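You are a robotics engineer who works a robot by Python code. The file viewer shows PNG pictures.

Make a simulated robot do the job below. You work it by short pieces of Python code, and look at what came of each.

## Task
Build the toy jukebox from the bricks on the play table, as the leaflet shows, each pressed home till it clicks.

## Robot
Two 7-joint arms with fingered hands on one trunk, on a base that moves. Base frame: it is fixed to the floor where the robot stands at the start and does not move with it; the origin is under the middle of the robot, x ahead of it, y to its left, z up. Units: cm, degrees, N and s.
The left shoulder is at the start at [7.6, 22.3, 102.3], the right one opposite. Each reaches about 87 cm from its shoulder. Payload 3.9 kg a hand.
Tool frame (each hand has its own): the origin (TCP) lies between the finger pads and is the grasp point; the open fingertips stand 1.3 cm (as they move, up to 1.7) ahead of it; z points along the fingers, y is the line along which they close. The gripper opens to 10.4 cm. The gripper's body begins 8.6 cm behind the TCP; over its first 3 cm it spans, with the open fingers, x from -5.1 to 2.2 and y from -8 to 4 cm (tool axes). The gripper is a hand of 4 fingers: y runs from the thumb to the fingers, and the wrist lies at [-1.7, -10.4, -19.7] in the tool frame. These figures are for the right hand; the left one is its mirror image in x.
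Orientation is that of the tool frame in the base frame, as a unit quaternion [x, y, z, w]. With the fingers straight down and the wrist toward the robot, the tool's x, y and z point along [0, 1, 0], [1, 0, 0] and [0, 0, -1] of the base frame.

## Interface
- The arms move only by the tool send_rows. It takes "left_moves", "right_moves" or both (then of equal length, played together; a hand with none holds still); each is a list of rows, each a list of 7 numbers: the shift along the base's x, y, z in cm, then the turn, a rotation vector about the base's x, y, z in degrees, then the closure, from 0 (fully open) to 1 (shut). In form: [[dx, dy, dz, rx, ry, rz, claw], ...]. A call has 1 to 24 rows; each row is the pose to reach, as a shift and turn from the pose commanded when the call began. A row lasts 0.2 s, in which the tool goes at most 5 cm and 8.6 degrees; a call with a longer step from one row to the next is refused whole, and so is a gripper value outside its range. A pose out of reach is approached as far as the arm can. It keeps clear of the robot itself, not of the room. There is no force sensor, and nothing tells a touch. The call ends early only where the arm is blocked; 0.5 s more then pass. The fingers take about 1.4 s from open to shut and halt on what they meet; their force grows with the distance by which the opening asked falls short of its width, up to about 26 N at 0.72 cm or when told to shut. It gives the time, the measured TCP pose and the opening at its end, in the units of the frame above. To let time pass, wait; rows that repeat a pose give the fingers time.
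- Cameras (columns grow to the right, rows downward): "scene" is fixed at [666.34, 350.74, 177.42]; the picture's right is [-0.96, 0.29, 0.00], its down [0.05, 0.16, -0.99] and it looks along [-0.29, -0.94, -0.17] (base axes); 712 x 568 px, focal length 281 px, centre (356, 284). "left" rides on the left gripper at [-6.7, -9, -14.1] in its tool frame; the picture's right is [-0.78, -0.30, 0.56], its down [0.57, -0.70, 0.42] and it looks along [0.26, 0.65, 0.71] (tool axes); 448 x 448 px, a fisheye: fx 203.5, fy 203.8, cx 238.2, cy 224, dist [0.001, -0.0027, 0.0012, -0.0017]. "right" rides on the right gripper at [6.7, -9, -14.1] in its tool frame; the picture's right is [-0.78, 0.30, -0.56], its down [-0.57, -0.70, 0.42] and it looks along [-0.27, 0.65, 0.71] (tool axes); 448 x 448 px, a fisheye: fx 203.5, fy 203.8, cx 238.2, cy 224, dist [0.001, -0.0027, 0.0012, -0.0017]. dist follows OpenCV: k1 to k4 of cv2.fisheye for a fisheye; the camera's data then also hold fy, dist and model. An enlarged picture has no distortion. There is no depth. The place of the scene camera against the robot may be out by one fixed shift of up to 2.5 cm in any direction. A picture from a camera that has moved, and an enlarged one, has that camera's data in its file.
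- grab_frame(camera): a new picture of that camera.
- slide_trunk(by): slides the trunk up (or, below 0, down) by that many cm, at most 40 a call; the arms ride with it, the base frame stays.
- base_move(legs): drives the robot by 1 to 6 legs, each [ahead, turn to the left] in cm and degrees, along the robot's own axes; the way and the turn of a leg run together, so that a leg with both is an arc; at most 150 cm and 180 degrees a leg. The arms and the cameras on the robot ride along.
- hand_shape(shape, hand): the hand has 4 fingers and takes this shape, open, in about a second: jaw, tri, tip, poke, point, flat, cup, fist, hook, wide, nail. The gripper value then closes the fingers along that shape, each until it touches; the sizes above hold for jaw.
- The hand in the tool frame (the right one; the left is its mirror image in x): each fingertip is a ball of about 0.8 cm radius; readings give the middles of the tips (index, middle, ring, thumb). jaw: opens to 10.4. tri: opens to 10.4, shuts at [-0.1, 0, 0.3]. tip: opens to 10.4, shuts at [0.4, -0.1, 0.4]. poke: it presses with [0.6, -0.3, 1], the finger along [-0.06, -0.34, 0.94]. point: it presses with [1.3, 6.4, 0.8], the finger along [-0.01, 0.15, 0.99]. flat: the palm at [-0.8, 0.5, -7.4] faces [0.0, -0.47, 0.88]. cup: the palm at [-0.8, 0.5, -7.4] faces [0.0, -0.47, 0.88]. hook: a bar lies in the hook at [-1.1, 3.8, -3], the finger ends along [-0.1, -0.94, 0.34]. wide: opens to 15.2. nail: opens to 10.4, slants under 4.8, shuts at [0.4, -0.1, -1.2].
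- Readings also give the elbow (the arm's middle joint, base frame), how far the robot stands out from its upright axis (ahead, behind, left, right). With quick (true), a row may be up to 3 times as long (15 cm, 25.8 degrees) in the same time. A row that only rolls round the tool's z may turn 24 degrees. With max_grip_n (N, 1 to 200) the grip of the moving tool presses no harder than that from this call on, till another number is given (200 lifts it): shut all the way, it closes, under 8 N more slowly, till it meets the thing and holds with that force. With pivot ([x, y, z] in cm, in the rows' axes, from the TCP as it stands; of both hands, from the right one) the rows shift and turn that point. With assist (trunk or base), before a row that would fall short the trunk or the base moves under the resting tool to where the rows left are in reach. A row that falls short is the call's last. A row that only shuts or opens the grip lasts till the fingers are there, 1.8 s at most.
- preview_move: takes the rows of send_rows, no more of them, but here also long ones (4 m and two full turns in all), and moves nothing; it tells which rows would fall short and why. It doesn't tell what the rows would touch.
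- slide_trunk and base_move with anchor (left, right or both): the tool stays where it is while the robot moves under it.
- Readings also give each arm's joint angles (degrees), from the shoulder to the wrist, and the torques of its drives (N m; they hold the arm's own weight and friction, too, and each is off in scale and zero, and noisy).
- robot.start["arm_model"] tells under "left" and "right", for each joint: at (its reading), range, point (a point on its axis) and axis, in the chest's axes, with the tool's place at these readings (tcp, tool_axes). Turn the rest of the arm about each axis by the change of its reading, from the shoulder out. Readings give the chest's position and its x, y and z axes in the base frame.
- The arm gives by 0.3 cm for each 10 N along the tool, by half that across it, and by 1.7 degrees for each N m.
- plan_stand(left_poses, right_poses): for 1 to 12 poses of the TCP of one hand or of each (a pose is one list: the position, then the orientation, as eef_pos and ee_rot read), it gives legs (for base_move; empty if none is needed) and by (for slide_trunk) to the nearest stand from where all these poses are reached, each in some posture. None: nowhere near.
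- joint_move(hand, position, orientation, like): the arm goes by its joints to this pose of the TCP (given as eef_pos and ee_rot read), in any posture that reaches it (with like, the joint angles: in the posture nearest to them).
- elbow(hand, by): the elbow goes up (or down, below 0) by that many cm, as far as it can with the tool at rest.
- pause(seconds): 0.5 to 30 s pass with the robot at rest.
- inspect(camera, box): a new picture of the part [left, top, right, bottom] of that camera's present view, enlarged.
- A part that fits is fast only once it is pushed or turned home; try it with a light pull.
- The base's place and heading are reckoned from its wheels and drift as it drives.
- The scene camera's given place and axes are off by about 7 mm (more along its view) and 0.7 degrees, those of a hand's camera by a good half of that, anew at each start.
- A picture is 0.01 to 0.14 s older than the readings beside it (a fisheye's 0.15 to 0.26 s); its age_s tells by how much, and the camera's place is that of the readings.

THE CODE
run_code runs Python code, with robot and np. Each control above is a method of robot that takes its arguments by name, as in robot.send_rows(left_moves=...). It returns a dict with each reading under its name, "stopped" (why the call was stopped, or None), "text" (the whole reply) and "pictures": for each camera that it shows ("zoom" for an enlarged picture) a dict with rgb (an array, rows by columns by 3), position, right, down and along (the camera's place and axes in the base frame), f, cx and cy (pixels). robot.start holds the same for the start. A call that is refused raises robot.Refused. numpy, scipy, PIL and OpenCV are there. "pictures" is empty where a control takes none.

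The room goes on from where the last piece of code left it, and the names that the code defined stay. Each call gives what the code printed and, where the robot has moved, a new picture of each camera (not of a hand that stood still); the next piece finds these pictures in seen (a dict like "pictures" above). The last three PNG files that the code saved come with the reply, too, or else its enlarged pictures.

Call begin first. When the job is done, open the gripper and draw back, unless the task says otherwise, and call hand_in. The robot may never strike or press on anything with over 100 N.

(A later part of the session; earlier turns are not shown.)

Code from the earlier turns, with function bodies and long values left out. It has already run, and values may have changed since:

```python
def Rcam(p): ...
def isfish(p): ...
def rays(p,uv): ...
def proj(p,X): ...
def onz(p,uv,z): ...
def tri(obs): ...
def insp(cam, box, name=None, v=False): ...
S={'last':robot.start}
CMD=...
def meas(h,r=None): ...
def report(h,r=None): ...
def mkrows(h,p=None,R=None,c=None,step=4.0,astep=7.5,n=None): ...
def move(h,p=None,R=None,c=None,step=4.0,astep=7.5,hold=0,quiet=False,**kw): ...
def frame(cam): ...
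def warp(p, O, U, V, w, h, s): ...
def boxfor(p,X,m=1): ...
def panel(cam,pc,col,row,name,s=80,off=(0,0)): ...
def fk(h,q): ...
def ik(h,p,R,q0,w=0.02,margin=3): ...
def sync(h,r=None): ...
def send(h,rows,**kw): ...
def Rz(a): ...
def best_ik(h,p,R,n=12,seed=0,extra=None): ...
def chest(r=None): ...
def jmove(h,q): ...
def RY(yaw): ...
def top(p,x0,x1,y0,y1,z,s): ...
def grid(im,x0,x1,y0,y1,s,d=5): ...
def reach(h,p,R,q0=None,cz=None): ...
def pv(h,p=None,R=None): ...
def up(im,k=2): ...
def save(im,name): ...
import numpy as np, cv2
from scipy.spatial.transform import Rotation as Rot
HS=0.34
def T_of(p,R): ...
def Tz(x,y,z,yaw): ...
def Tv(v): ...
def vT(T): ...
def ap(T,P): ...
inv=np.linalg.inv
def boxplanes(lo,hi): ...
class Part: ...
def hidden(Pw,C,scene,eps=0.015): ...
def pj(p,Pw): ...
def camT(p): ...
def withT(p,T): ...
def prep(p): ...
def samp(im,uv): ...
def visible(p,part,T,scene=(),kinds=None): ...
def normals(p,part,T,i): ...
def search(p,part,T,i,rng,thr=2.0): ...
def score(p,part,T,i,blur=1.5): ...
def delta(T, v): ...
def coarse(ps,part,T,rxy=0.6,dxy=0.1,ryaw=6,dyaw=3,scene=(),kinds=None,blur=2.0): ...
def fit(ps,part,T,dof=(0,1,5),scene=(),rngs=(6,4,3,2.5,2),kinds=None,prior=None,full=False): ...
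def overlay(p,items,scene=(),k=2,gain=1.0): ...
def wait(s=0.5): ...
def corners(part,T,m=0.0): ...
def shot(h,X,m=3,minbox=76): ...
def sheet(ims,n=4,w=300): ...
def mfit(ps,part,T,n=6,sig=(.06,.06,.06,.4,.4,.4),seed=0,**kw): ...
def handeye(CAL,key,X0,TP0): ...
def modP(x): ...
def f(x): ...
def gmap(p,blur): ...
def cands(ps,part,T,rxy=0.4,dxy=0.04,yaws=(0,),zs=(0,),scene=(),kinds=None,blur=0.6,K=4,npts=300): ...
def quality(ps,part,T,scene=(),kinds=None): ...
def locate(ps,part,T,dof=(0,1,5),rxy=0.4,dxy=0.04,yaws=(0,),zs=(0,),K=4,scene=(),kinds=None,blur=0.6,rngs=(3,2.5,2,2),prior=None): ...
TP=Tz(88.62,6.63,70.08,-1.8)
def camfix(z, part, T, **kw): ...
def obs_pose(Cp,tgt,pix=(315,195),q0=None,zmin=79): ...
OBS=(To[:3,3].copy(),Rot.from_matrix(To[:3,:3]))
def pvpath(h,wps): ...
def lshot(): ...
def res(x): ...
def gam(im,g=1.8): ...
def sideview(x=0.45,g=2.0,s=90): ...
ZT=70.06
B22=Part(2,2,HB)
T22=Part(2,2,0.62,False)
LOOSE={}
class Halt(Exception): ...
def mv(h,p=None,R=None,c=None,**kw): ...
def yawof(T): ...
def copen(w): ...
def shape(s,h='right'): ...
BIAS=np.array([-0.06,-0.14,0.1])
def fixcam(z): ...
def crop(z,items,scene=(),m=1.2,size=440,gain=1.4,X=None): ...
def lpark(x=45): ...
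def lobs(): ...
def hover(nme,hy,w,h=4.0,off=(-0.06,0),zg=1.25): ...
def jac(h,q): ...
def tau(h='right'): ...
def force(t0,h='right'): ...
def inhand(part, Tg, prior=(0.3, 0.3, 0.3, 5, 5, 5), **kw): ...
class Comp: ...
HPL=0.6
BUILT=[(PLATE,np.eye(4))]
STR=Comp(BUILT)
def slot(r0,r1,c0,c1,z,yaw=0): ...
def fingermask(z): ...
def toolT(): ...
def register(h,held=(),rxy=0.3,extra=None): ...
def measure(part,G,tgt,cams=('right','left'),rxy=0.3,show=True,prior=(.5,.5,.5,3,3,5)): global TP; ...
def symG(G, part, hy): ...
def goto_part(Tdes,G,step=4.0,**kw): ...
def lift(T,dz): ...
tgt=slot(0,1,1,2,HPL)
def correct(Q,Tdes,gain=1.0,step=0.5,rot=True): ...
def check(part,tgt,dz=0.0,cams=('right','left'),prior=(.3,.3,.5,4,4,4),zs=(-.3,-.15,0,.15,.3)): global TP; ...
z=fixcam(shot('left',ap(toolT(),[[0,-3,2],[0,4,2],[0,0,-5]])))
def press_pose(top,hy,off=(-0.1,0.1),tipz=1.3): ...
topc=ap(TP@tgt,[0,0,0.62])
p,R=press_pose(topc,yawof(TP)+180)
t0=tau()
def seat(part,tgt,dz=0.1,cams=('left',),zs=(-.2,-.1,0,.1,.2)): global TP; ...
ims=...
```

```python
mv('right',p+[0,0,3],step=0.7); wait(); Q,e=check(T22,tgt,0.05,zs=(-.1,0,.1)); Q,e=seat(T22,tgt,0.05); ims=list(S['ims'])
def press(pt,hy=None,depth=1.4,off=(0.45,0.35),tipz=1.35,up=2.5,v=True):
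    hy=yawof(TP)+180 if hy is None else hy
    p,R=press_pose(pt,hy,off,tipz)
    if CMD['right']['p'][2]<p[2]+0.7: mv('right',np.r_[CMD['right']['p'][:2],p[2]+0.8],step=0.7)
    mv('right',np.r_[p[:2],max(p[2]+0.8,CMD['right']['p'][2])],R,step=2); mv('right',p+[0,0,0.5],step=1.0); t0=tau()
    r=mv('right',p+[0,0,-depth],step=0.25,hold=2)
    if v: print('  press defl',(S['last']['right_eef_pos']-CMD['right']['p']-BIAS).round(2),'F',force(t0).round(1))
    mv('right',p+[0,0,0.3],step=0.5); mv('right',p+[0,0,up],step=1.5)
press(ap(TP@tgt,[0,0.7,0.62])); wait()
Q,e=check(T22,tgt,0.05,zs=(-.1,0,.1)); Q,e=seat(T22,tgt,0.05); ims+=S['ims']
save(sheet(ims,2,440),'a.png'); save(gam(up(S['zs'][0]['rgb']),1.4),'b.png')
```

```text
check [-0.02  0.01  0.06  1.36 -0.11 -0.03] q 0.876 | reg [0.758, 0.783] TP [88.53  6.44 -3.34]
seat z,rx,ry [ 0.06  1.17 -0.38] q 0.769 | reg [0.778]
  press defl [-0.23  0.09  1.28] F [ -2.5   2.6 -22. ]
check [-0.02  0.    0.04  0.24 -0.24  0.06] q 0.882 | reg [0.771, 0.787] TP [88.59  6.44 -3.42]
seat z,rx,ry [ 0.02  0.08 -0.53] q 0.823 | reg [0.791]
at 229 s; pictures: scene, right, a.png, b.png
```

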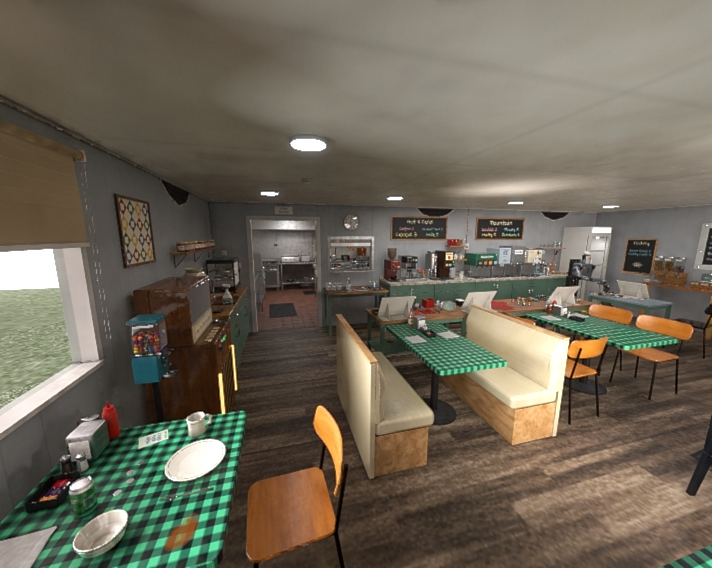

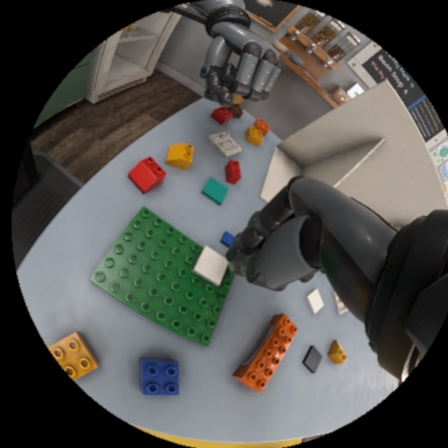

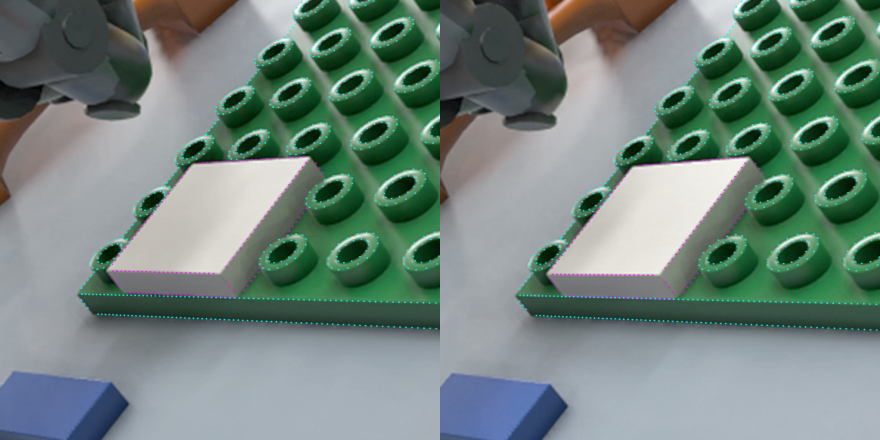

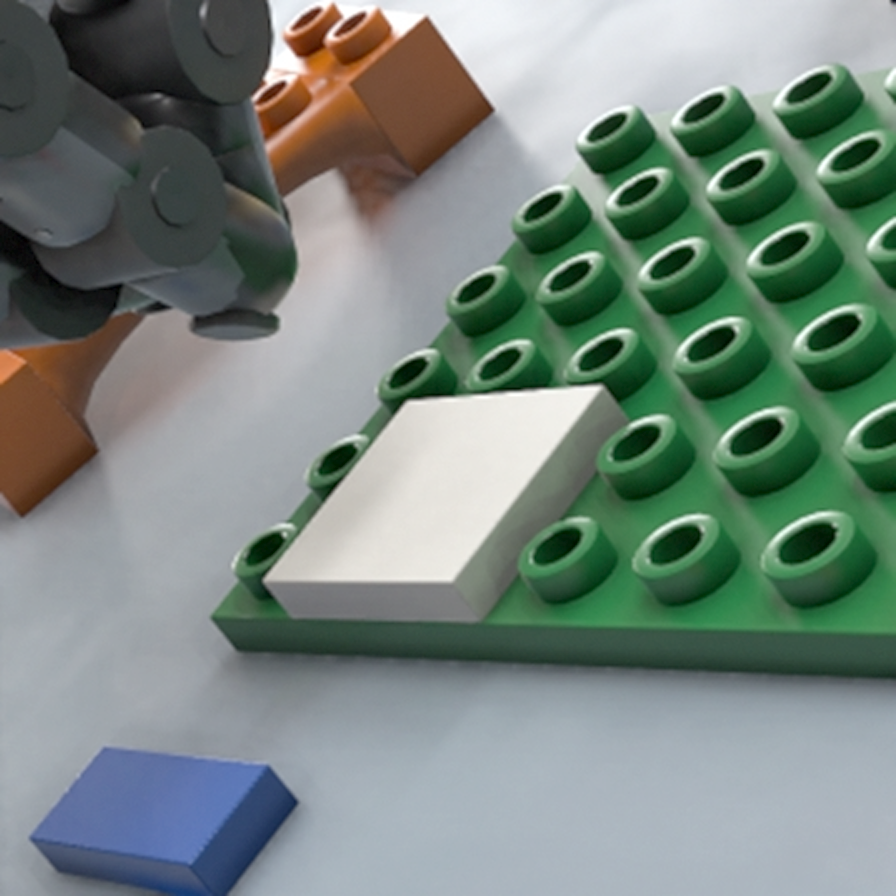

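```python
press.__defaults__=(None,1.4,(0.6,0.45),1.35,2.5,True)
press(ap(TP@tgt,[0.7,0,0.62]),up=3.5); wait()
Q,e=check(T22,tgt,0.03,zs=(-.1,0,.1)); Q,e=seat(T22,tgt,0.03)
T22=Part(2,2,0.64,False); T12=Part(1,2,0.64,False); P33=Part(3,3,0.64)
for k in LOOSE:
    if k in('wt1','wt2','kt','teal'): LOOSE[k][0]=T22
    if k in('bt','rt'): LOOSE[k][0]=T12
    if k in('p1','p2'): LOOSE[k][0]=P33
Q,e=check(T22,tgt,0.03,zs=(-.1,0,.1))
def commit(nme,tgt):
    global STR
    BUILT.append((LOOSE.pop(nme)[0],tgt)); STR=Comp(BUILT)
commit('wt1',tgt)
for nme,hy in(('kt',153.8-10),('wt2',135-10),('o1',101.8),('rt',83-10),('p2',120-10),('k',85),('s2',62.5),('s2',242.5)):
    q,er,pts=reach('right',LOOSE[nme][1][:3,3]+[0,0,1],RY(hy)); q2,er2,pts2=reach('right',LOOSE[nme][1][:3,3]+[0,0,1],RY(hy),cz=100)
    print(nme,hy,q.round(),round(er,2),q2.round(),round(er2,2))
```

```text
press defl [-0.2   0.05  1.29] F [ -1.7   3.5 -19.9]
check [-0.03  0.01  0.03  0.25 -0.14  0.06] q 0.848 | reg [0.801, 0.788] TP [88.58  6.42 -3.43]
seat z,rx,ry [ 0.02  0.1  -0.57] q 0.825 | reg [0.789]
check [-0.02  0.01  0.02  0.29 -0.2  -0.01] q 0.77 | reg [0.8, 0.787] TP [88.58  6.42 -3.44]
kt 143.8 [ 58.  21. -56.  43.  84. -44. -38.] 0.0 [ 62.  36. -54.  69.  80. -56. -19.] 0.0
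wt2 125 [ 53.  15. -60.  53.  47. -40.  12.] 0.0 [ 59.  26. -55.  75.  51. -58.  19.] 0.0
o1 101.8 [  76.   -1. -124.   21.   89.  -19.   53.] 10.53 [  86.    2. -101.   21.   89.  -34.   35.] 6.74
rt 73 [  79.  -10. -138.   21.   89.  -34.   92.] 10.06 [  91.   -6. -118.   21.   89.  -47.   77.] 6.37
p2 110 [  74.   -1. -109.   21.   89.  -23.   32.] 3.81 [ 83.   3. -79.  22.  78. -43.  20.] 0.03
k 85 [  76.  -12. -128.   21.   84.  -37.   79.] 0.25 [ 70.   7. -64.  56.  31. -71.  70.] 0.0
s2 62.5 [  75.   -1. -131.   21.   88.  -41.   89.] 1.88 [ 73.  14. -67.  45.  37. -70.  78.] 0.0
s2 242.5 [  72.    8.  -58.   21.   91.  -84. -133.] 15.19 [  82.   11.  -52.   21.   91.  -98. -129.] 12.54
at 235 s; pictures: scene, right, 649_zoom.png, 651_zoom.png, 653_zoom.png
```

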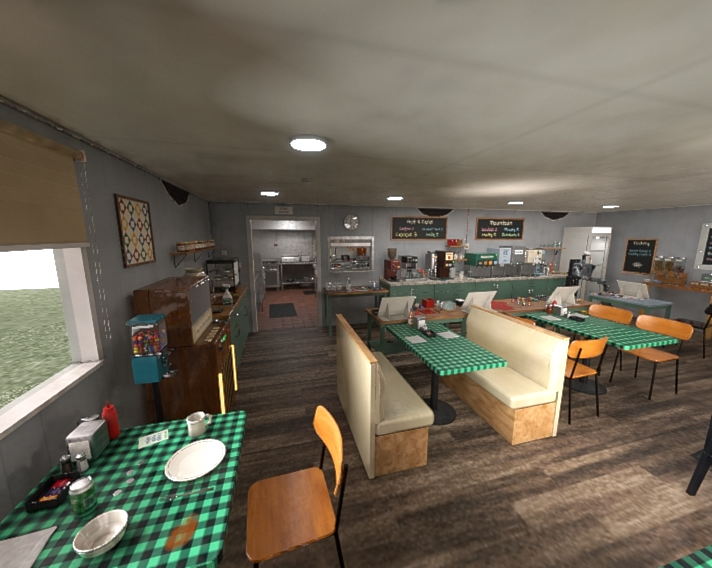

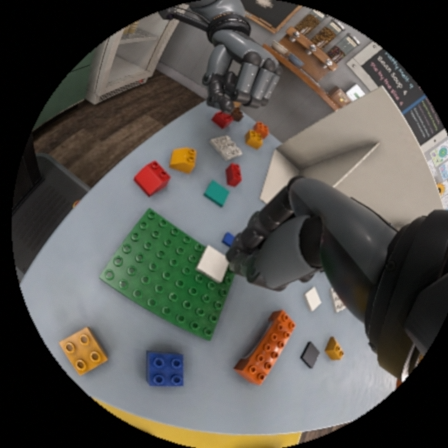

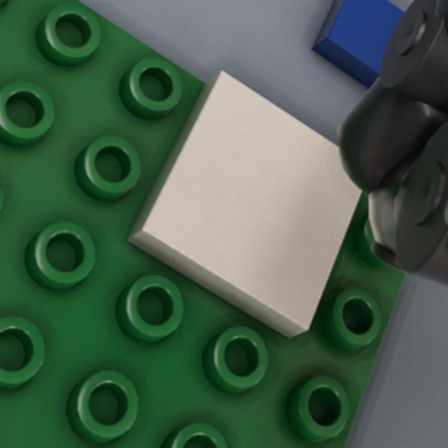

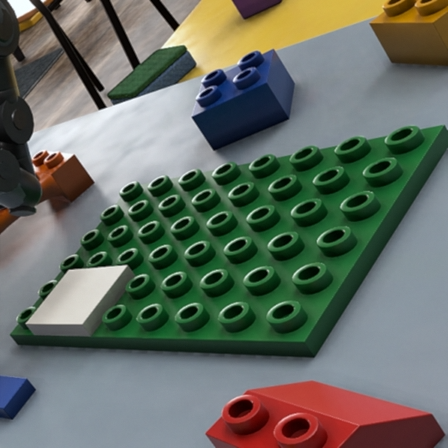

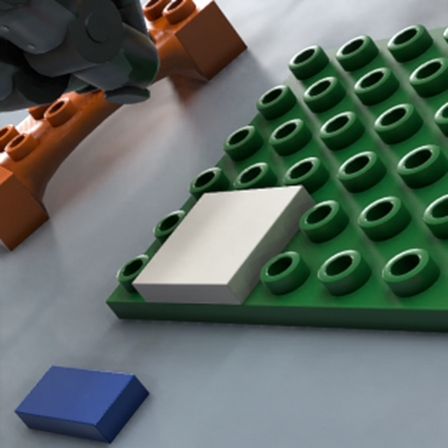

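```python
def spheres(shp,w):
    y=w/2+0.8; A=np.array
    ring=[(A([-3,0,-4.1]),.85),(A([-3,2.8,-3.9]),.85),(A([-3.2,3.5,-8]),1.)]
    mid=[(A([-1.1,.25,-3.3]),.85),(A([-1.1,3.1,-3.2]),.85),(A([-1.1,3.5,-8]),1.)]
    if shp=='nail':
        ch=[[(A([1,y-.1,-1.25]),.85),(A([1.1,y+1.45,-2.0]),.9),(A([1.15,y+2.6,-3.9]),.9),(A([1.2,3.8,-8]),1)],[(A([.05,-y-.05,-1.3]),.85),(A([.1,-y-2.4,-2.05]),.9),(A([.3,-y-2.0,-6]),1.3),(A([.3,-3.2,-9]),2.1)],mid,ring]
    else:
        f=lambda x:[(A([x,y,.35]),.88),(A([x,y+.9,-1.0]),.88),(A([x,y+1.6,-3.2]),.9),(A([x,3.8,-8]),1)]
        ch=[f(.9),[(A([0,-y,.3]),.88),(A([0,-y-1.1,-1.9]),.9),(A([.2,-y-1.3,-5]),1.2),(A([.3,-3.2,-9]),2.1)],f(-1.12) if shp!='tip' else mid,ring if shp!='jaw' else f(-3.1)]
    ch+=[[(A([0,-3,-11]),4),(A([-1.7,-10.4,-19.7]),4.5)],[(A([6.7,-9,-14.1]),2.5),(A([2,-8,-15]),2.5)],[(A([-1.3,1,-10]),3.5),(A([-1.3,-2,-12]),3.8)]]
    out=[]
    for c in ch:
        for (a,ra),(b,rb) in zip(c[:-1],c[1:]):
            for u in np.linspace(0,1,5): out.append(np.r_[a+(b-a)*u,ra+(rb-ra)*u])
    return np.array(out)
def boxdist(P,T,lo,hi):
    L=ap(inv(T),P); return np.linalg.norm(np.maximum(0,np.maximum(np.array(lo)-L,L-np.array(hi))),axis=1)
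def obstacles(exclude=()):
    ob=[]
    for k,(pt,T) in list(LOOSE.items())+[('B%d'%i,(pt,TP@T)) for i,(pt,T) in enumerate(BUILT)]:
        if k in exclude: continue
        ob.append((k,T,[-pt.a,-pt.b,0],[pt.a,pt.b,pt.h]))
        if pt.studs:
            s=np.array(pt.studs); ob.append((k+'s',T,np.r_[s.min(0)-.46,0],np.r_[s.max(0)+.46,pt.h+HS]))
    L=Tz(52,13.9,ZT,-1.5)
    ob.append(('leafbase',L,[0,0,0],[19,41,.35]))
    ob.append(('leaf',L@Tv([0,0,0,0,29,0]),[-.6,0,0],[.3,41,30.8]))
    for y in(8.2,32.8):
        for k in range(9): ob.append(('leafrib',L,[0,y-.2,0],[18-k*0.9,y+.2,2.2*(k+1)]))
    return ob
def clearance(shp,w,Tt,exclude=(),n=3):
    sp=spheres(shp,w); P=ap(Tt,sp[:,:3]); d={}
    for k,T,lo,hi in obstacles(exclude): d[k]=min(d.get(k,99),round(float((boxdist(P,T,lo,hi)-sp[:,3]).min()),2))
    return sorted(d.items(),key=lambda t:t[1])[:n]
GR={'nail':dict(off=(0.5,-0.09),zg=-0.5,sk=10.0),'tri':dict(off=(-0.06,0),zg=1.6,sk=0.0),'tip':dict(off=(0.45,-0.07),zg=1.6,sk=11.0),'jaw':dict(off=(-0.06,0),zg=1.6,sk=0.0)}
def grasp_pose(nme,shp,head,zg=None,sk=None,off=None):
    part,T=LOOSE[nme]; g=GR[shp]; y0=yawof(T); head=y0+90*round((head-y0)/90)
    hy=head-(g['sk'] if sk is None else sk); R=RY(hy); off=g['off'] if off is None else off
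    return T_of(T[:3,3]-R.apply([off[0],off[1],0])+[0,0,g['zg'] if zg is None else zg],R),hy,head
def width(nme,head):
    part,T=LOOSE[nme]; k=int(round((head-yawof(T))/90))%2; return 2*(part.b if k else part.a)
def options(nme,shp,extra=1.0,**kw):
    y0=yawof(LOOSE[nme][1])
    for head in sorted(((y0+90*k+45)%360-45) for k in range(4)):
        Tt,hy,head=grasp_pose(nme,shp,head,**kw); q,er,_=reach('right',Tt[:3,3],RY(hy))
        print(nme,'head',round(head),'w',round(width(nme,head),1),clearance(shp,width(nme,head)+extra,Tt,[nme]),q.round(),round(er,1))
options('kt','nail'); options('wt2','nail')
```

```text
kt head -26 w 3.2 [('s2', 1.68), ('s2s', 2.02), ('arch', 2.46)] [  79.   12. -105.   52.   90.  -85. -169.] 12.4
kt head 64 w 3.2 [('arch', 0.93), ('archs', 1.31), ('s2', 2.19)] [ 56.  11. -70.  44.  22. -66.  95.] 0.0
kt head 154 w 3.2 [('s2', 0.41), ('s2s', 0.57), ('wt2', 3.76)] [ 61.  15. -54.  29.  88. -44. -48.] 0.0
kt head 244 w 3.2 [('arch', 1.06), ('archs', 1.14), ('s2', 2.24)] [  69.    9.  -55.   21.   91.  -85. -127.] 10.4
wt2 head 45 w 3.2 [('s2', 2.61), ('k', 2.68), ('br1', 2.95)] [  76.  -12. -129.   21.   88.  -64.  117.] 1.9
wt2 head 135 w 3.2 [('p2', 1.42), ('p2s', 1.54), ('arch', 1.86)] [ 54.  13. -61.  48.  50. -37.   9.] 0.0
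wt2 head 225 w 3.2 [('k', 1.61), ('ks', 1.66), ('s2', 2.73)] [  68.    3.  -50.   21.   91.  -74. -107.] 8.8
wt2 head 315 w 3.2 [('p2', 0.75), ('p2s', 0.92), ('arch', 1.84)] [  75.   -2.  -88.   29.   90.  -91. -169.] 12.1
at 235 s; pictures: none, as the robot has not moved
```

```python
SAFE=79.0
def rise(z=None):
    z=SAFE if z is None else z
    if CMD['right']['p'][2]<z: mv('right',np.r_[CMD['right']['p'][:2],z],step=1.5)
def setshape(s):
    if S['last']['right_shape']!=s: mv('right',c=0.45,max_grip_n=200); shape(s)
def pick(nme,shp,head,force_n,extra=1.0,zg=None,sk=None,off=None,hov=3.5,liftz=3.5,rxy=0.4):
    part,T=LOOSE[nme]; w=width(nme,head)+extra
    rise(); setshape(shp)
    Tt,hy,head=grasp_pose(nme,shp,head,zg,sk,off); print('clear',clearance(shp,w,Tt,[nme]))
    mv('right',np.r_[Tt[:2,3]-BIAS[:2],CMD['right']['p'][2]],RY(hy),c=copen(w),max_grip_n=200)
    mv('right',Tt[:3,3]-BIAS+[0,0,hov],step=2); wait()
    z=fingermask(fixcam(shot('right',corners(part,T,0.5),minbox=60)))
    T,info=locate([z],part,T,rxy=rxy,dxy=0.05,yaws=(-3,0,3),blur=1.0,K=3); LOOSE[nme][1]=T; ims=[crop(z,[(part,T)])]
    print(nme,vT(T)[[0,1,5]].round(2),info,S['last']['right_joint angles'],S['last']['right_opening']); S['ims']=ims
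    if info['q']<0.35: raise Halt('poor fit')
    Tt,hy,head=grasp_pose(nme,shp,head,zg,sk,off)
    mv('right',Tt[:3,3]-BIAS+[0,0,0.8],RY(hy),step=1.0); wait()
    z=fingermask(fixcam(shot('right',corners(part,T,0.5),minbox=60)))
    Q,info=locate([z],part,T,dof=(0,1,2,5),rxy=0.25,dxy=0.05,K=3,prior=(.5,.5,.1,1,1,5)); G=inv(z['tool'])@Q
    Gd=inv(lift(Tt,0.8))@T; d=z['tool'][:3,:3]@(G[:3,3]-Gd[:3,3]); print(' low fix',d.round(2),info['q'])
    d=np.clip(d,-.25,.25)*[0.8,0.8,0.5]
    mv('right',Tt[:3,3]-BIAS+d,step=0.5); G=inv(Tt)@T
    r=mv('right',c=1.0,max_grip_n=force_n); wait(); print(' shut',S['last']['right_opening'])
    mv('right',CMD['right']['p']+[0,0,liftz],step=0.8); wait()
    if shp=='nail': G[2,3]+=0.25
    G,Q,z,info=inhand(part,G); print(' held',S['last']['right_opening'],'G',G[:3,3].round(2),'tilt',vT(Q@Tz(0,0,0,-yawof(Q)))[3:5].round(1),'yaw',round(yawof(Q),1),info)
    ims.append(crop(z,[(part,Q)])); S['ims']=ims; save(sheet(ims,2,440),'a.png')
    if info['q']<0.3: raise Halt('not held?')
    return G
rise()
r=robot.slide_trunk(by=-5,anchor='both'); S['last']=r; report('left'); report('right'); print(r['left_joint angles'])
G=pick('kt','nail',154,5)
```

```text
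left t 237.1 pos [71.6   2.06 78.72] err [-0.21  0.02 -0.22] rot err [0.21 0.16 0.02] open 9.58 stopped None
right t 237.1 pos [86.59 10.2  79.18] err [-0.24 -0.3   0.18] rot err [-0.16  0.17  0.02] open 0.0 stopped None
[-27.7, 25.2, -20.1, 140.3, 30.4, -37.7, -18.3]
clear [('s2', 0.41), ('s2s', 0.57), ('wt2', 3.76)]
kt [ 91.86  29.45 -26.69] {'n': 128, 'med': 0.57, 'inl': 0.67, 'q': 0.502} [58.6, 29.1, -54.6, 57.5, 80.1, -50.3, -27.8] 4.18
 low fix [-0.01  0.21 -0.14] 0.634
 shut 2.61
 held 2.54 G [ 0.49 -0.07 -0.26] tilt [0.2 2.7] yaw -26.0 {'n': 157, 'med': 0.14, 'inl': 0.94, 'q': 0.738}
at 249 s; pictures: scene, right, a.png
```

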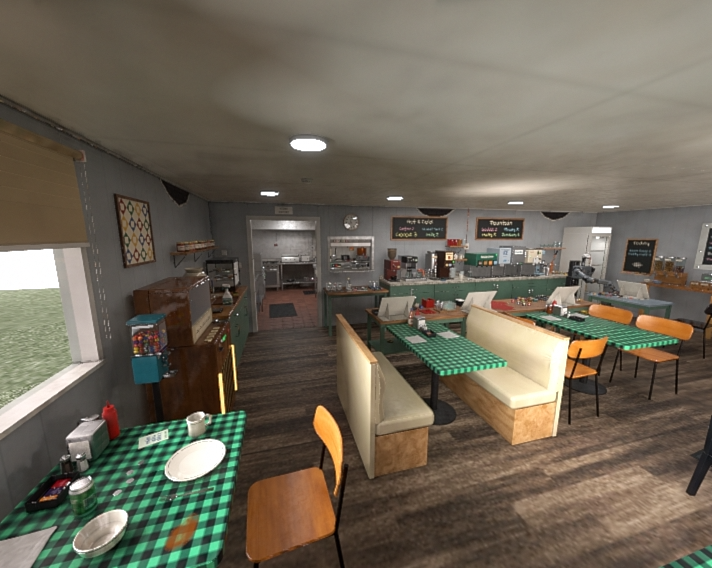

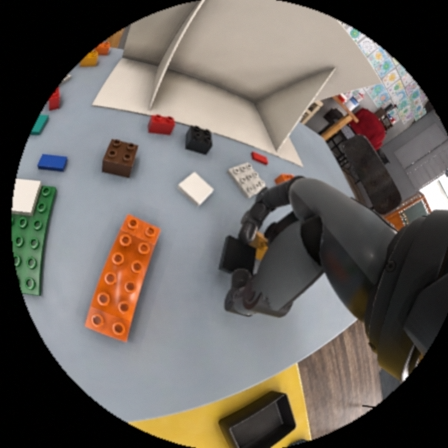

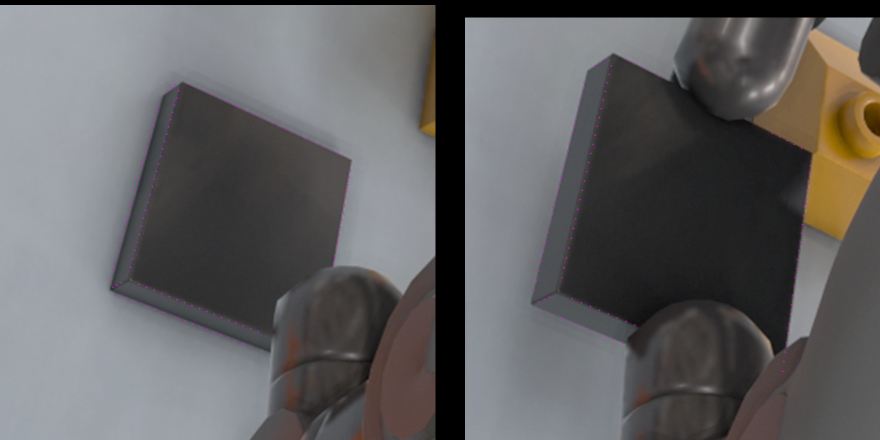

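```python
def des(tgt,dz,bias=(0,0)): return TP@Tz(bias[0],bias[1],dz,0)@tgt
def approach(part,G,tgt,h0=1.0,hy=None,clear=4.0):
    zc=max(CMD['right']['p'][2],(des(tgt,clear)@inv(G))[2,3]-BIAS[2],77)
    rise(zc); Tt=des(tgt,clear)@inv(G)
    mv('right',np.r_[Tt[:2,3]-BIAS[:2],zc],Rot.from_matrix(Tt[:3,:3]),step=3,astep=6)
    if np.linalg.norm(CMD['left']['p']-OBS[0])>0.5: lobs()
    goto_part(des(tgt,h0+0.3),G,step=1.2); wait()
def align(part,G,tgt,h0=0.85,bias=(0,0),tol=0.045,rtol=0.7,n=6,Q=None,**kw):
    if Q is None: Q,G,e=measure(part,G,tgt,**kw)
    for k in range(n):
        correct(Q,des(tgt,h0,bias),gain=1.0 if k<2 else 0.8); Q,G,e=measure(part,G,tgt,**kw)
        ee=vT(inv(TP)@Q@inv(tgt)@Tz(0,0,0,0)); dxy=ap(inv(TP),Q[:3,3])[:2]-tgt[:2,3]-np.array(bias)
        if np.abs(dxy).max()<tol and np.abs(e[3:]).max()<rtol: break
    return Q,G,e
def engage(part,G,tgt,Q,bias=(0,0),zs=(0.5,),push=0.3,**kw):
    t0=tau()
    for h in zs:
        correct(Q,des(tgt,h,bias),gain=0.7,step=0.2,rot=False); Q,G,e=measure(part,G,tgt,**kw)
    dz=-(e[2]-0.36)-push
    mv('right',CMD['right']['p']+[0,0,dz],step=0.15); wait(); Q,G,e=measure(part,G,tgt,**kw); print('F',force(t0).round(1),'defl',(S['last']['right_eef_pos']-CMD['right']['p']-BIAS).round(2))
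    save(sheet(S['ims'],2,440),'a.png'); return Q,G,e
tgt=slot(0,1,3,4,HPL); G=symG(G,T22,168)
approach(T22,G,tgt); Q,G,e=align(T22,G,tgt,bias=(0,-0.05)); Q,G,e=engage(T22,G,tgt,Q,bias=(0,-0.05))
```

```text
err [-0.01 -0.19  1.33  1.17 -0.61 -0.66] q 0.586 | reg [0.744, 0.777] TP [88.6   6.49 -3.29] G [ 0.52 -0.14 -0.34] op 2.54
err [ 0.04  0.02  0.82  0.12 -0.12 -0.18] q 0.572 | reg [0.723, 0.774] TP [88.53  6.4  -3.22] G [ 0.52 -0.13 -0.33] op 2.54
err [ 0.05 -0.06  0.84 -0.42 -0.06  0.31] q 0.597 | reg [0.718, 0.772] TP [88.49  6.48 -3.2 ] G [ 0.52 -0.14 -0.33] op 2.54
err [ 0.04 -0.08  0.85 -0.5  -0.18  0.28] q 0.559 | reg [0.71, 0.771] TP [88.48  6.49 -3.33] G [ 0.53 -0.14 -0.33] op 2.54
err [-0.12 -0.1   0.53  0.06 -0.01  0.32] q 0.601 | reg [0.721, 0.787] TP [88.56  6.44 -3.44] G [ 0.53 -0.15 -0.34] op 2.54
err [ 0.    0.    0.33 -1.09  0.16 -0.04] q 0.598 | reg [0.716, 0.771] TP [88.5   6.37 -3.15] G [ 0.54 -0.14 -0.39] op 2.56
F [-1.   0.6 -5.3] defl [-0.09 -0.01  0.3 ]
at 260 s; pictures: scene, right, a.png
```

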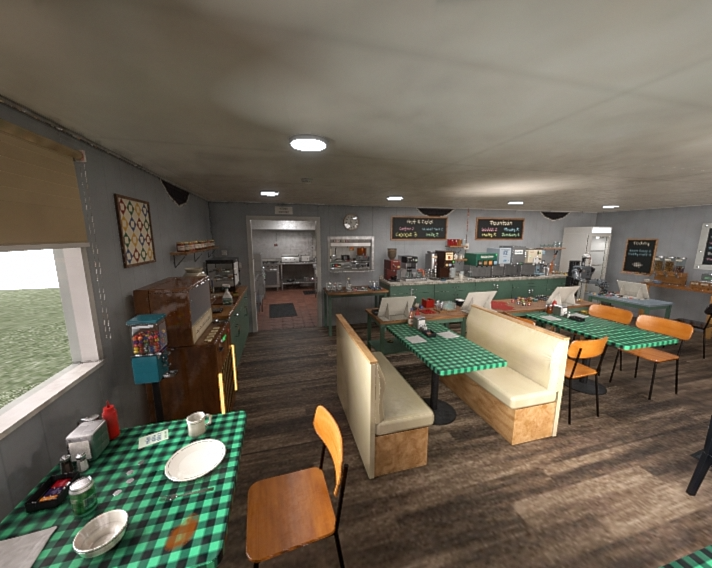

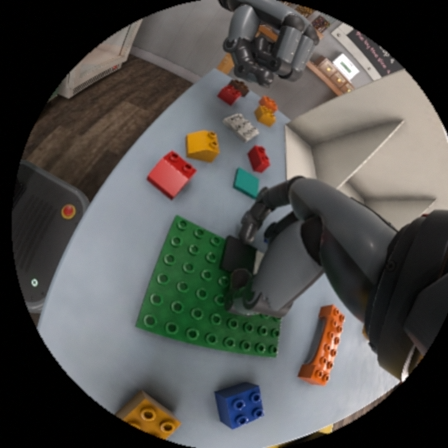

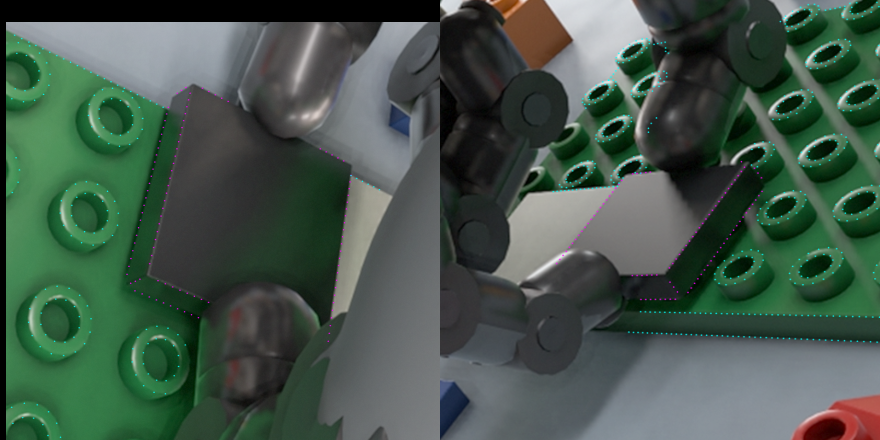

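```python
def release(w,back=0.25,upz=3.0):
    mv('right',CMD['right']['p']+[0,0,back]); mv('right',c=copen(w),max_grip_n=200); mv('right',CMD['right']['p']+[0,0,upz],step=0.8)
def presser():
    if S['last']['right_shape']!='tri': shape('tri')
    mv('right',c=1.0,max_grip_n=200); wait()
def presshome(part,tgt,pts=((0,0),(0,0.7),(0.7,0),(0,-0.7),(-0.7,0)),top=None,depth=1.3,d0=1.0):
    top=part.h+(HS if part.studs else 0) if top is None else top
    for k,(x,y) in enumerate(pts):
        press(ap(TP,tgt[:3,3]+[x,y,top+(0.3 if k==0 else 0)]),depth=(d0+0.3 if k==0 else depth),up=0.8 if k<len(pts)-1 else 3.5)
    wait(); Q,e=check(part,tgt,0.03,zs=(-.1,0,.1,.2)); save(sheet(S['ims'],2,440),'a.png'); return Q,e
release(3.9); presser(); Q,e=check(T22,tgt,0.3)
assert abs(e[:2]).max()<0.08 and e[2]<0.42
Q,e=presshome(T22,tgt)
```

```text
check [-0.01  0.    0.31 -0.88  0.52  0.01] q 0.634 | reg [0.728, 0.795] TP [88.51  6.36 -3.19]
  press defl [-0.15 -0.1   0.87] F [ -2.    1.2 -15.5]
  press defl [-0.25 -0.17  1.09] F [ -3.6   4.6 -21.6]
  press defl [-0.37 -0.13  1.09] F [ -1.5   6.  -21.8]
  press defl [-0.23 -0.1   1.08] F [ -1.    3.4 -18.3]
  press defl [-0.28 -0.15  1.06] F [ -2.1   4.6 -19.1]
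check [0.01 0.02 0.04 0.52 0.05 0.01] q 0.635 | reg [0.76, 0.782] TP [88.49  6.44 -3.17]
at 296 s; pictures: scene, right, a.png
```

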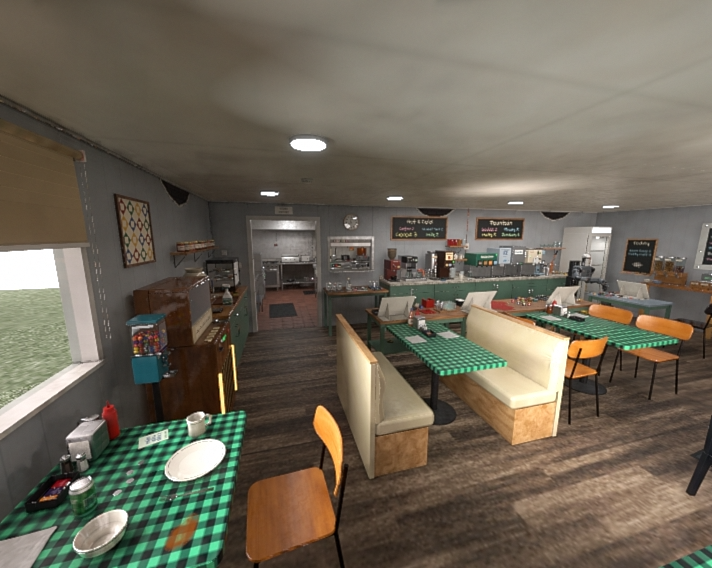

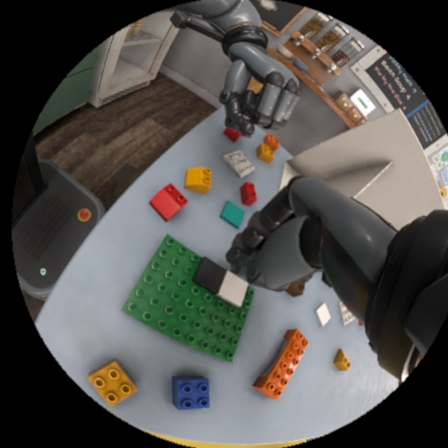

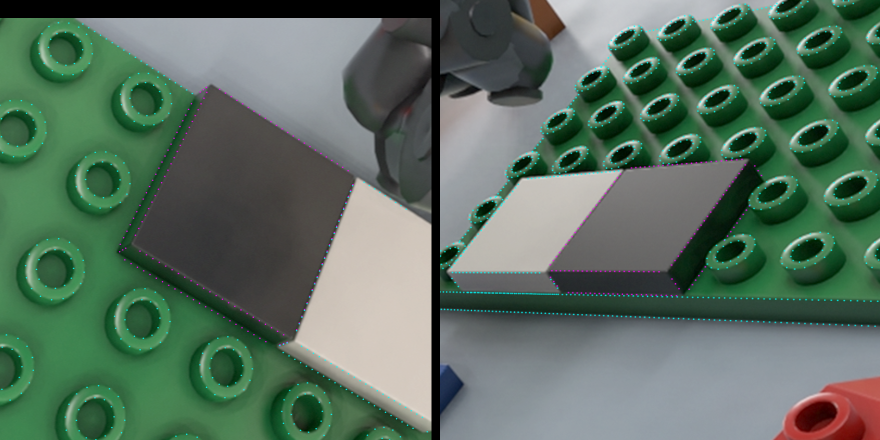

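```python
def front(x=-4.78,y0=-6.8,y1=6.8,z0=-0.3,z1=2.0,s=100,cam='left',g=1.6,n=2):
    zw,Q,info=register(cam); K=TP@inv(Q); outs=[]
    ys=np.linspace(y1,y0,n+1)
    for ya,yb in zip(ys[:-1],ys[1:]):
        X=ap(TP,[[x,y,zz] for y in(ya,yb) for zz in(z0,z1)])
        z=fixcam(shot(cam,X,minbox=50)); z.update(withT(z,K@camT(z)))
        outs.append(warp(z,ap(TP,[x,ya,z1]),-TP[:3,1],-TP[:3,2],ya-yb,z1-z0,s))
    return gam(np.hstack(outs),g)
def ticks(im,zs,z1,s):
    im=im.copy()
    for zz in zs:
        v=int(round((z1-zz)*s))
        for u in range(0,im.shape[1],80): im[v:v+1,u:u+6]=(255,0,255)
    return im
im=front(y0=-3,y1=6.6,s=140); save(ticks(im,[0,.6,1.24],2.0,140),'a.png')
```

```text
at 296 s; pictures: a.png
```

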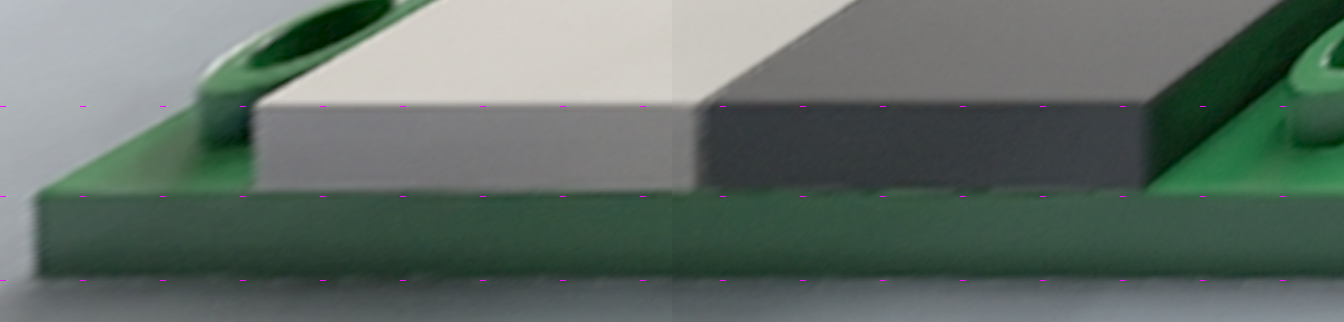

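```python
commit('kt',tgt)
G=pick('wt2','nail',135,5); im0=S['ims']
tgt=slot(0,1,5,6,HPL); G=symG(G,T22,168)
approach(T22,G,tgt); Q,G,e=align(T22,G,tgt,bias=(0,-0.05)); Q,G,e=engage(T22,G,tgt,Q,bias=(0,-0.05))
save(sheet(im0+S['ims'],2,440),'a.png')
```

```text
clear [('p2', 1.42), ('p2s', 1.54), ('arch', 1.86)]
wt2 [82.55 28.3  44.91] {'n': 127, 'med': 0.36, 'inl': 0.88, 'q': 0.669} [57.2, 23.3, -61.5, 66.5, 50.2, -47.3, 18.5] 4.2
 low fix [ 0.08  0.05 -0.03] 0.589
 shut 2.62
 held 2.58 G [ 0.49  0.01 -0.16] tilt [2.2 1. ] yaw 44.9 {'n': 158, 'med': 0.1, 'inl': 0.94, 'q': 0.716}
err [-0.02 -0.3   1.33 -0.15 -0.43 -0.4 ] q 0.763 | reg [0.764, 0.74] TP [88.57  6.51 -3.08] G [ 0.58 -0.14 -0.37] op 2.6
err [ 0.03 -0.03  0.93 -0.06 -0.05  0.08] q 0.793 | reg [0.757, 0.737] TP [88.58  6.54 -3.05] G [ 0.57 -0.13 -0.36] op 2.47
err [0.12 0.   0.53 0.28 3.27 0.32] q 0.792 | reg [0.751, 0.762] TP [88.55  6.48 -3.05] G [ 0.56 -0.21 -0.32] op 2.52
err [0.08 0.02 0.43 0.57 0.77 0.3 ] q 0.776 | reg [0.736, 0.722] TP [88.49  6.41 -2.96] G [ 0.56 -0.16 -0.38] op 2.55
F [-2.   1.5 -6.5] defl [-0.01 -0.09  0.38]
at 318 s; pictures: scene, right, a.png
```

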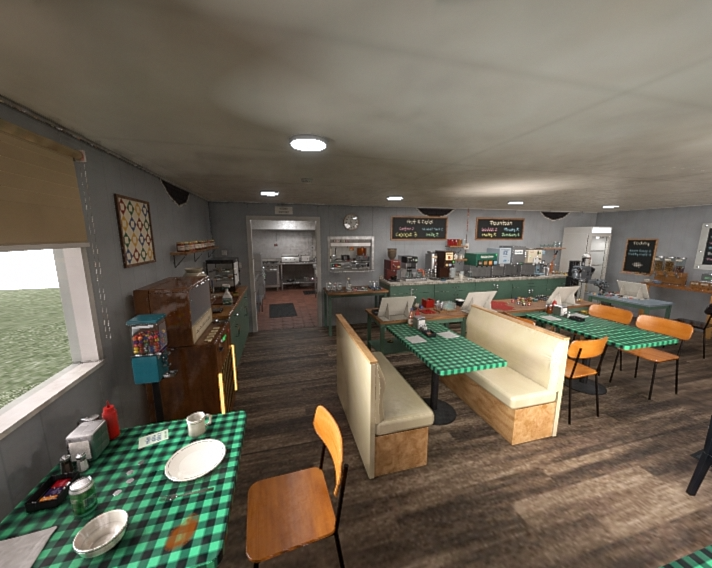

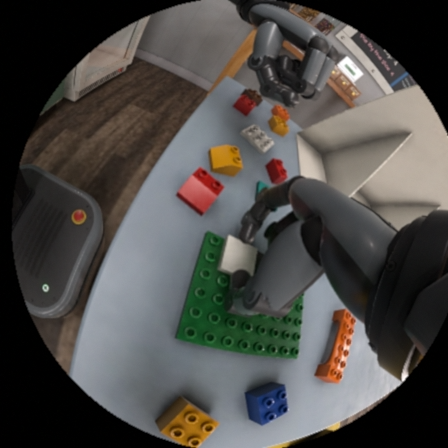

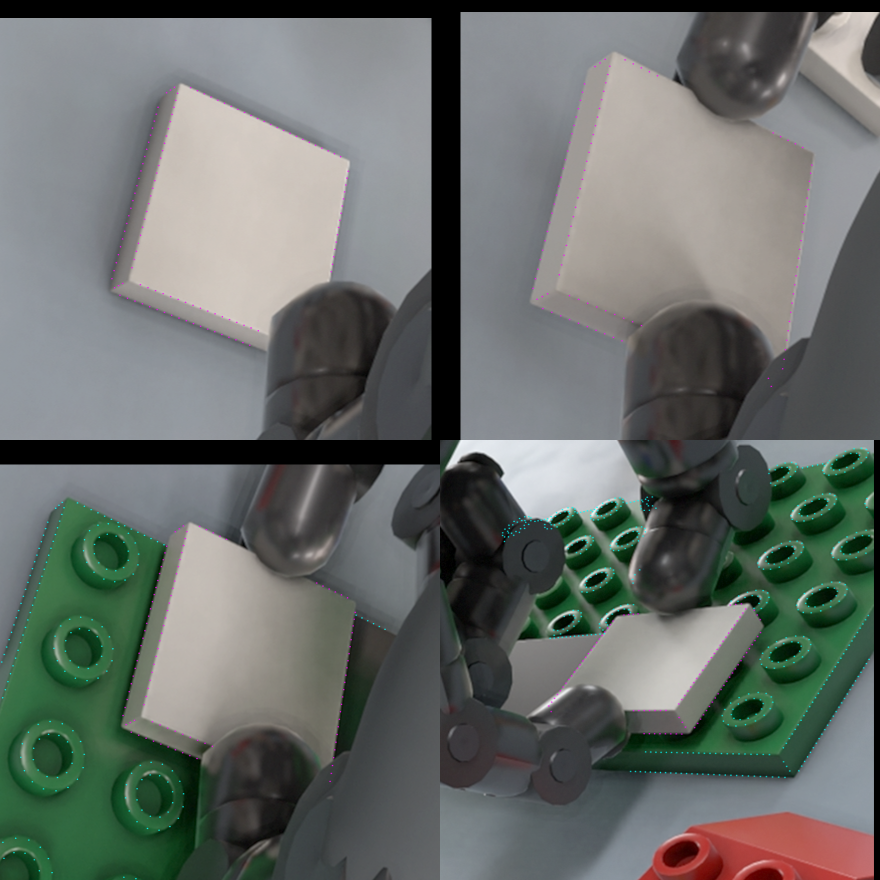

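```python
def settle(part,G,tgt,Q,e,push=0.3,bias=(0,0),n=4,zok=0.385,**kw):
    for k in range(n):
        dxy=ap(inv(TP),Q[:3,3])[:2]-tgt[:2,3]
        if e[2]<zok and np.abs(dxy).max()<0.05: break
        defl=max(0,(S['last']['right_eef_pos']-CMD['right']['p']-BIAS)[2])
        mv('right',CMD['right']['p']+[0,0,defl+0.05],step=0.3); wait(); Q,G,e=measure(part,G,tgt,**kw); t0=tau()
        correct(Q,des(tgt,min(e[2],0.52),bias),gain=0.9,step=0.2,rot=abs(e[5])>0.8); Q,G,e=measure(part,G,tgt,**kw)
        mv('right',CMD['right']['p']+[0,0,-(e[2]-0.36)-push],step=0.15); wait(); Q,G,e=measure(part,G,tgt,**kw); print('F',force(t0).round(1))
    save(sheet(S['ims'],2,440),'a.png'); return Q,G,e
Q,G,e=settle(T22,G,tgt,Q,e,bias=(0,-0.02))
```

```text
err [ 0.06  0.02  0.5  -0.06  1.41  0.56] q 0.805 | reg [0.75, 0.769] TP [88.55  6.49 -3.09] G [ 0.56 -0.16 -0.34] op 2.55
err [-0.03 -0.04  0.5   0.19  1.47  0.57] q 0.821 | reg [0.74, 0.769] TP [88.56  6.42 -3.13] G [ 0.56 -0.17 -0.37] op 2.55
err [-0.02  0.    0.32 -1.07  0.93  0.03] q 0.757 | reg [0.742, 0.744] TP [88.51  6.38 -3.02] G [ 0.57 -0.15 -0.38] op 2.55
F [-1.7  0.7 -4.8]
at 322 s; pictures: scene, a.png
```

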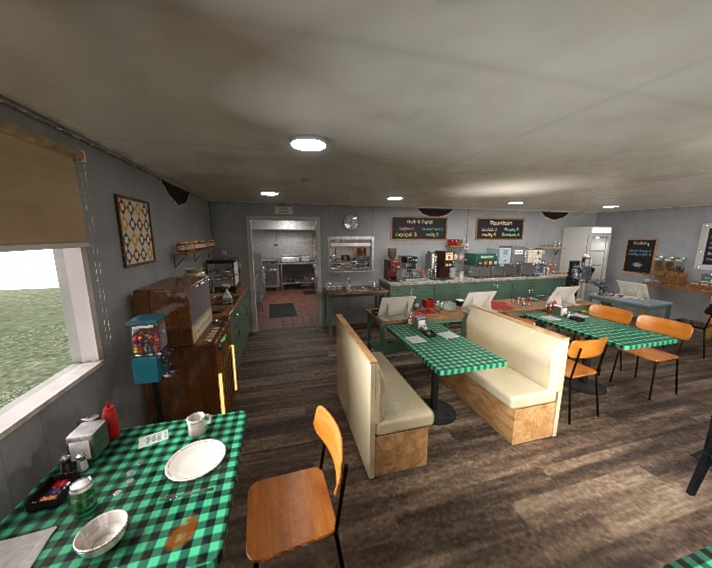

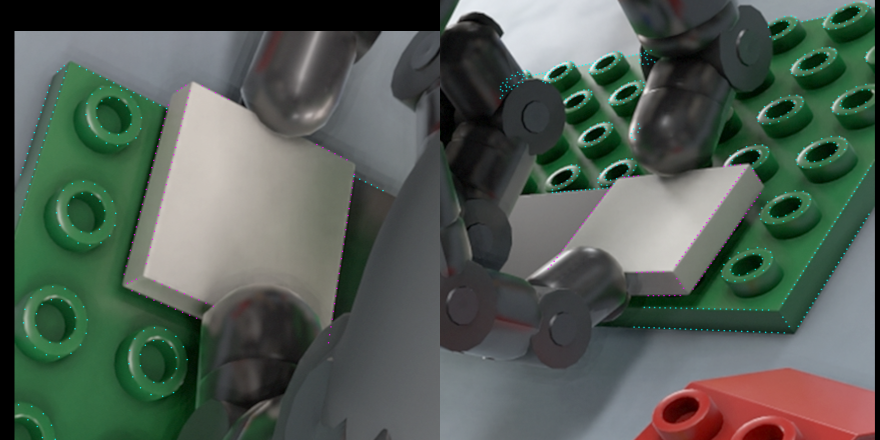

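```python
release(3.9); presser(); Q,e=check(T22,tgt,0.3)
assert abs(e[:2]).max()<0.08 and e[2]<0.42
Q,e=presshome(T22,tgt)
commit('wt2',tgt)
im=front(s=100,n=3); save(ticks(im,[0,.6,1.24],2.0,100),'b.png')
options('br1','tri'); options('y1','tri'); 
```

```text
check [-0.02  0.    0.32 -0.93  1.05  0.03] q 0.795 | reg [0.758, 0.75] TP [88.59  6.52 -2.82]
  press defl [-0.32 -0.23  0.87] F [ -0.    2.1 -14.5]
  press defl [-0.31 -0.33  1.14] F [ -1.5   2.5 -18.9]
  press defl [-0.3  -0.1   1.11] F [ -1.1   2.1 -17.5]
  press defl [-0.28 -0.02  1.22] F [ -2.6   3.  -20.2]
  press defl [-0.39 -0.2   1.08] F [ -2.    1.8 -20.2]
check [-0.    0.    0.03  0.1  -0.11 -0.06] q 0.805 | reg [0.742, 0.767] TP [88.58  6.45 -2.91]
br1 head -9 w 3.2 [('leaf', 0.17), ('arch', 2.37), ('r2', 2.67)] [  91.    9. -109.   75.   90.  -88. -169.] 9.7
br1 head 81 w 3.2 [('bt', 2.24), ('archs', 4.37), ('arch', 4.38)] [ 45.  17. -64.  83.  12. -78.  79.] 0.0
br1 head 171 w 3.2 [('r2', 2.02), ('r2s', 2.33), ('arch', 2.98)] [ 57.  27. -61.  73.  84. -54. -38.] 0.0
br1 head 261 w 3.2 [('bt', 1.9), ('B0', 3.71), ('B0s', 4.01)] [  76.   -3.  -60.   21.   91. -100. -136.] 4.7
y1 head -33 w 3.2 [('blue', 2.52), ('blues', 2.83), ('B0', 3.14)] [  66.   47.  -88.  110.   84. -105. -159.] 0.0
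y1 head 57 w 3.2 [('blue', 1.94), ('blues', 2.21), ('B0', 4.29)] [  4.  39. -50. 126. -10. -96.  87.] 0.0
y1 head 147 w 3.2 [('blue', 1.57), ('blues', 1.89), ('B0', 2.54)] [ 18.  75. -51. 130.  58. -38.  -1.] 0.0
y1 head 237 w 3.2 [('blue', 2.89), ('blues', 3.17), ('B0', 3.35)] [ 44.  55. -57. 103. 103. -89. -99.] 0.0
at 356 s; pictures: scene, right, a.png, b.png
```

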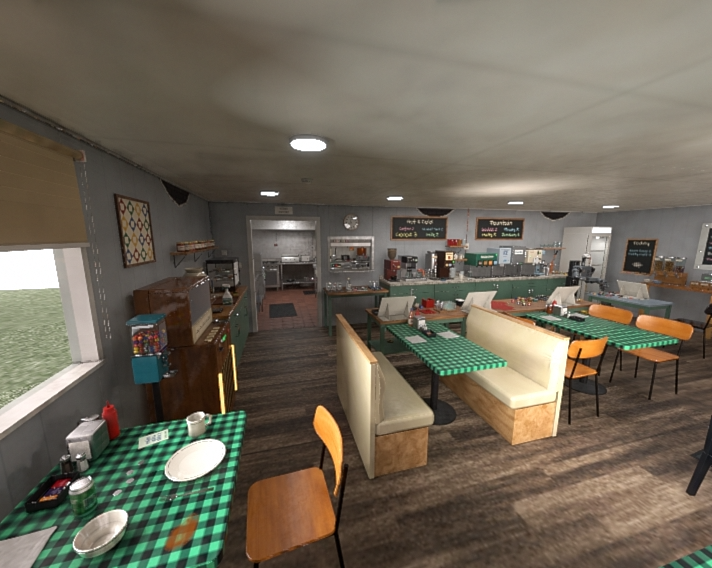

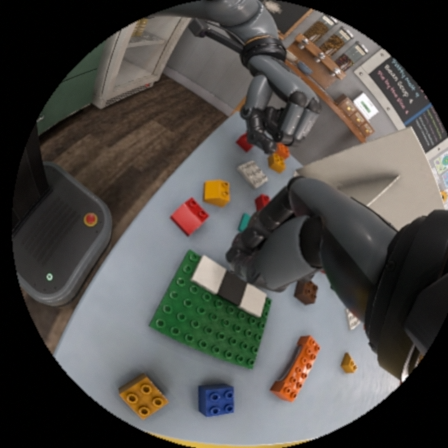

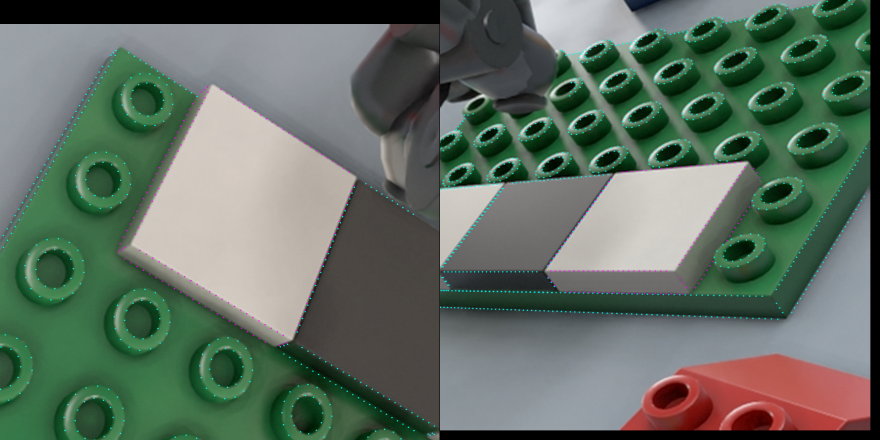

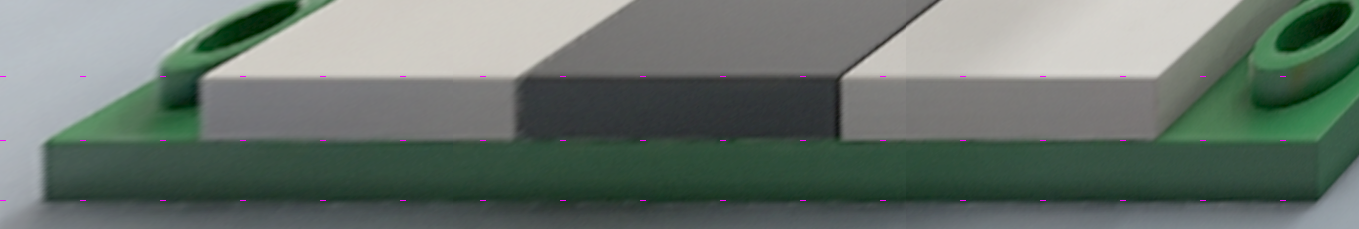

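```python
G=pick('br1','tri',171,15,extra=1.2,zg=1.85); im0=S['ims']
tgt=slot(2,3,1,2,HPL); G=symG(G,B22,178)
approach(B22,G,tgt); Q,G,e=align(B22,G,tgt,bias=(0.05,0))
save(sheet(im0+S['ims'],2,440),'a.png')
```

```text
clear [('r2', 2.01), ('r2s', 2.31), ('arch', 3.0)]
br1 [80.13 19.37 -8.85] {'n': 242, 'med': 0.39, 'inl': 0.94, 'q': 0.639} [58.4, 30.6, -60.0, 79.3, 84.8, -56.5, -34.0] 4.32
 low fix [0.03 0.08 0.03] 0.588
 shut 2.49
 held 2.48 G [-0.13  0.04  1.94] tilt [0.7 0.4] yaw -9.7 {'n': 191, 'med': 0.14, 'inl': 0.95, 'q': 0.698}
err [ 0.16 -0.08  1.32 -0.01 -0.23  0.27] q 0.637 | reg [0.787, 0.778] TP [88.51  6.46 -2.99] G [-0.1  -0.04  1.83] op 2.48
err [ 0.01  0.03  0.82  0.02 -0.07  0.23] q 0.675 | reg [0.788, 0.783] TP [88.51  6.41 -3.11] G [-0.1  -0.05  1.84] op 2.48
at 371 s; pictures: scene, right, a.png
```

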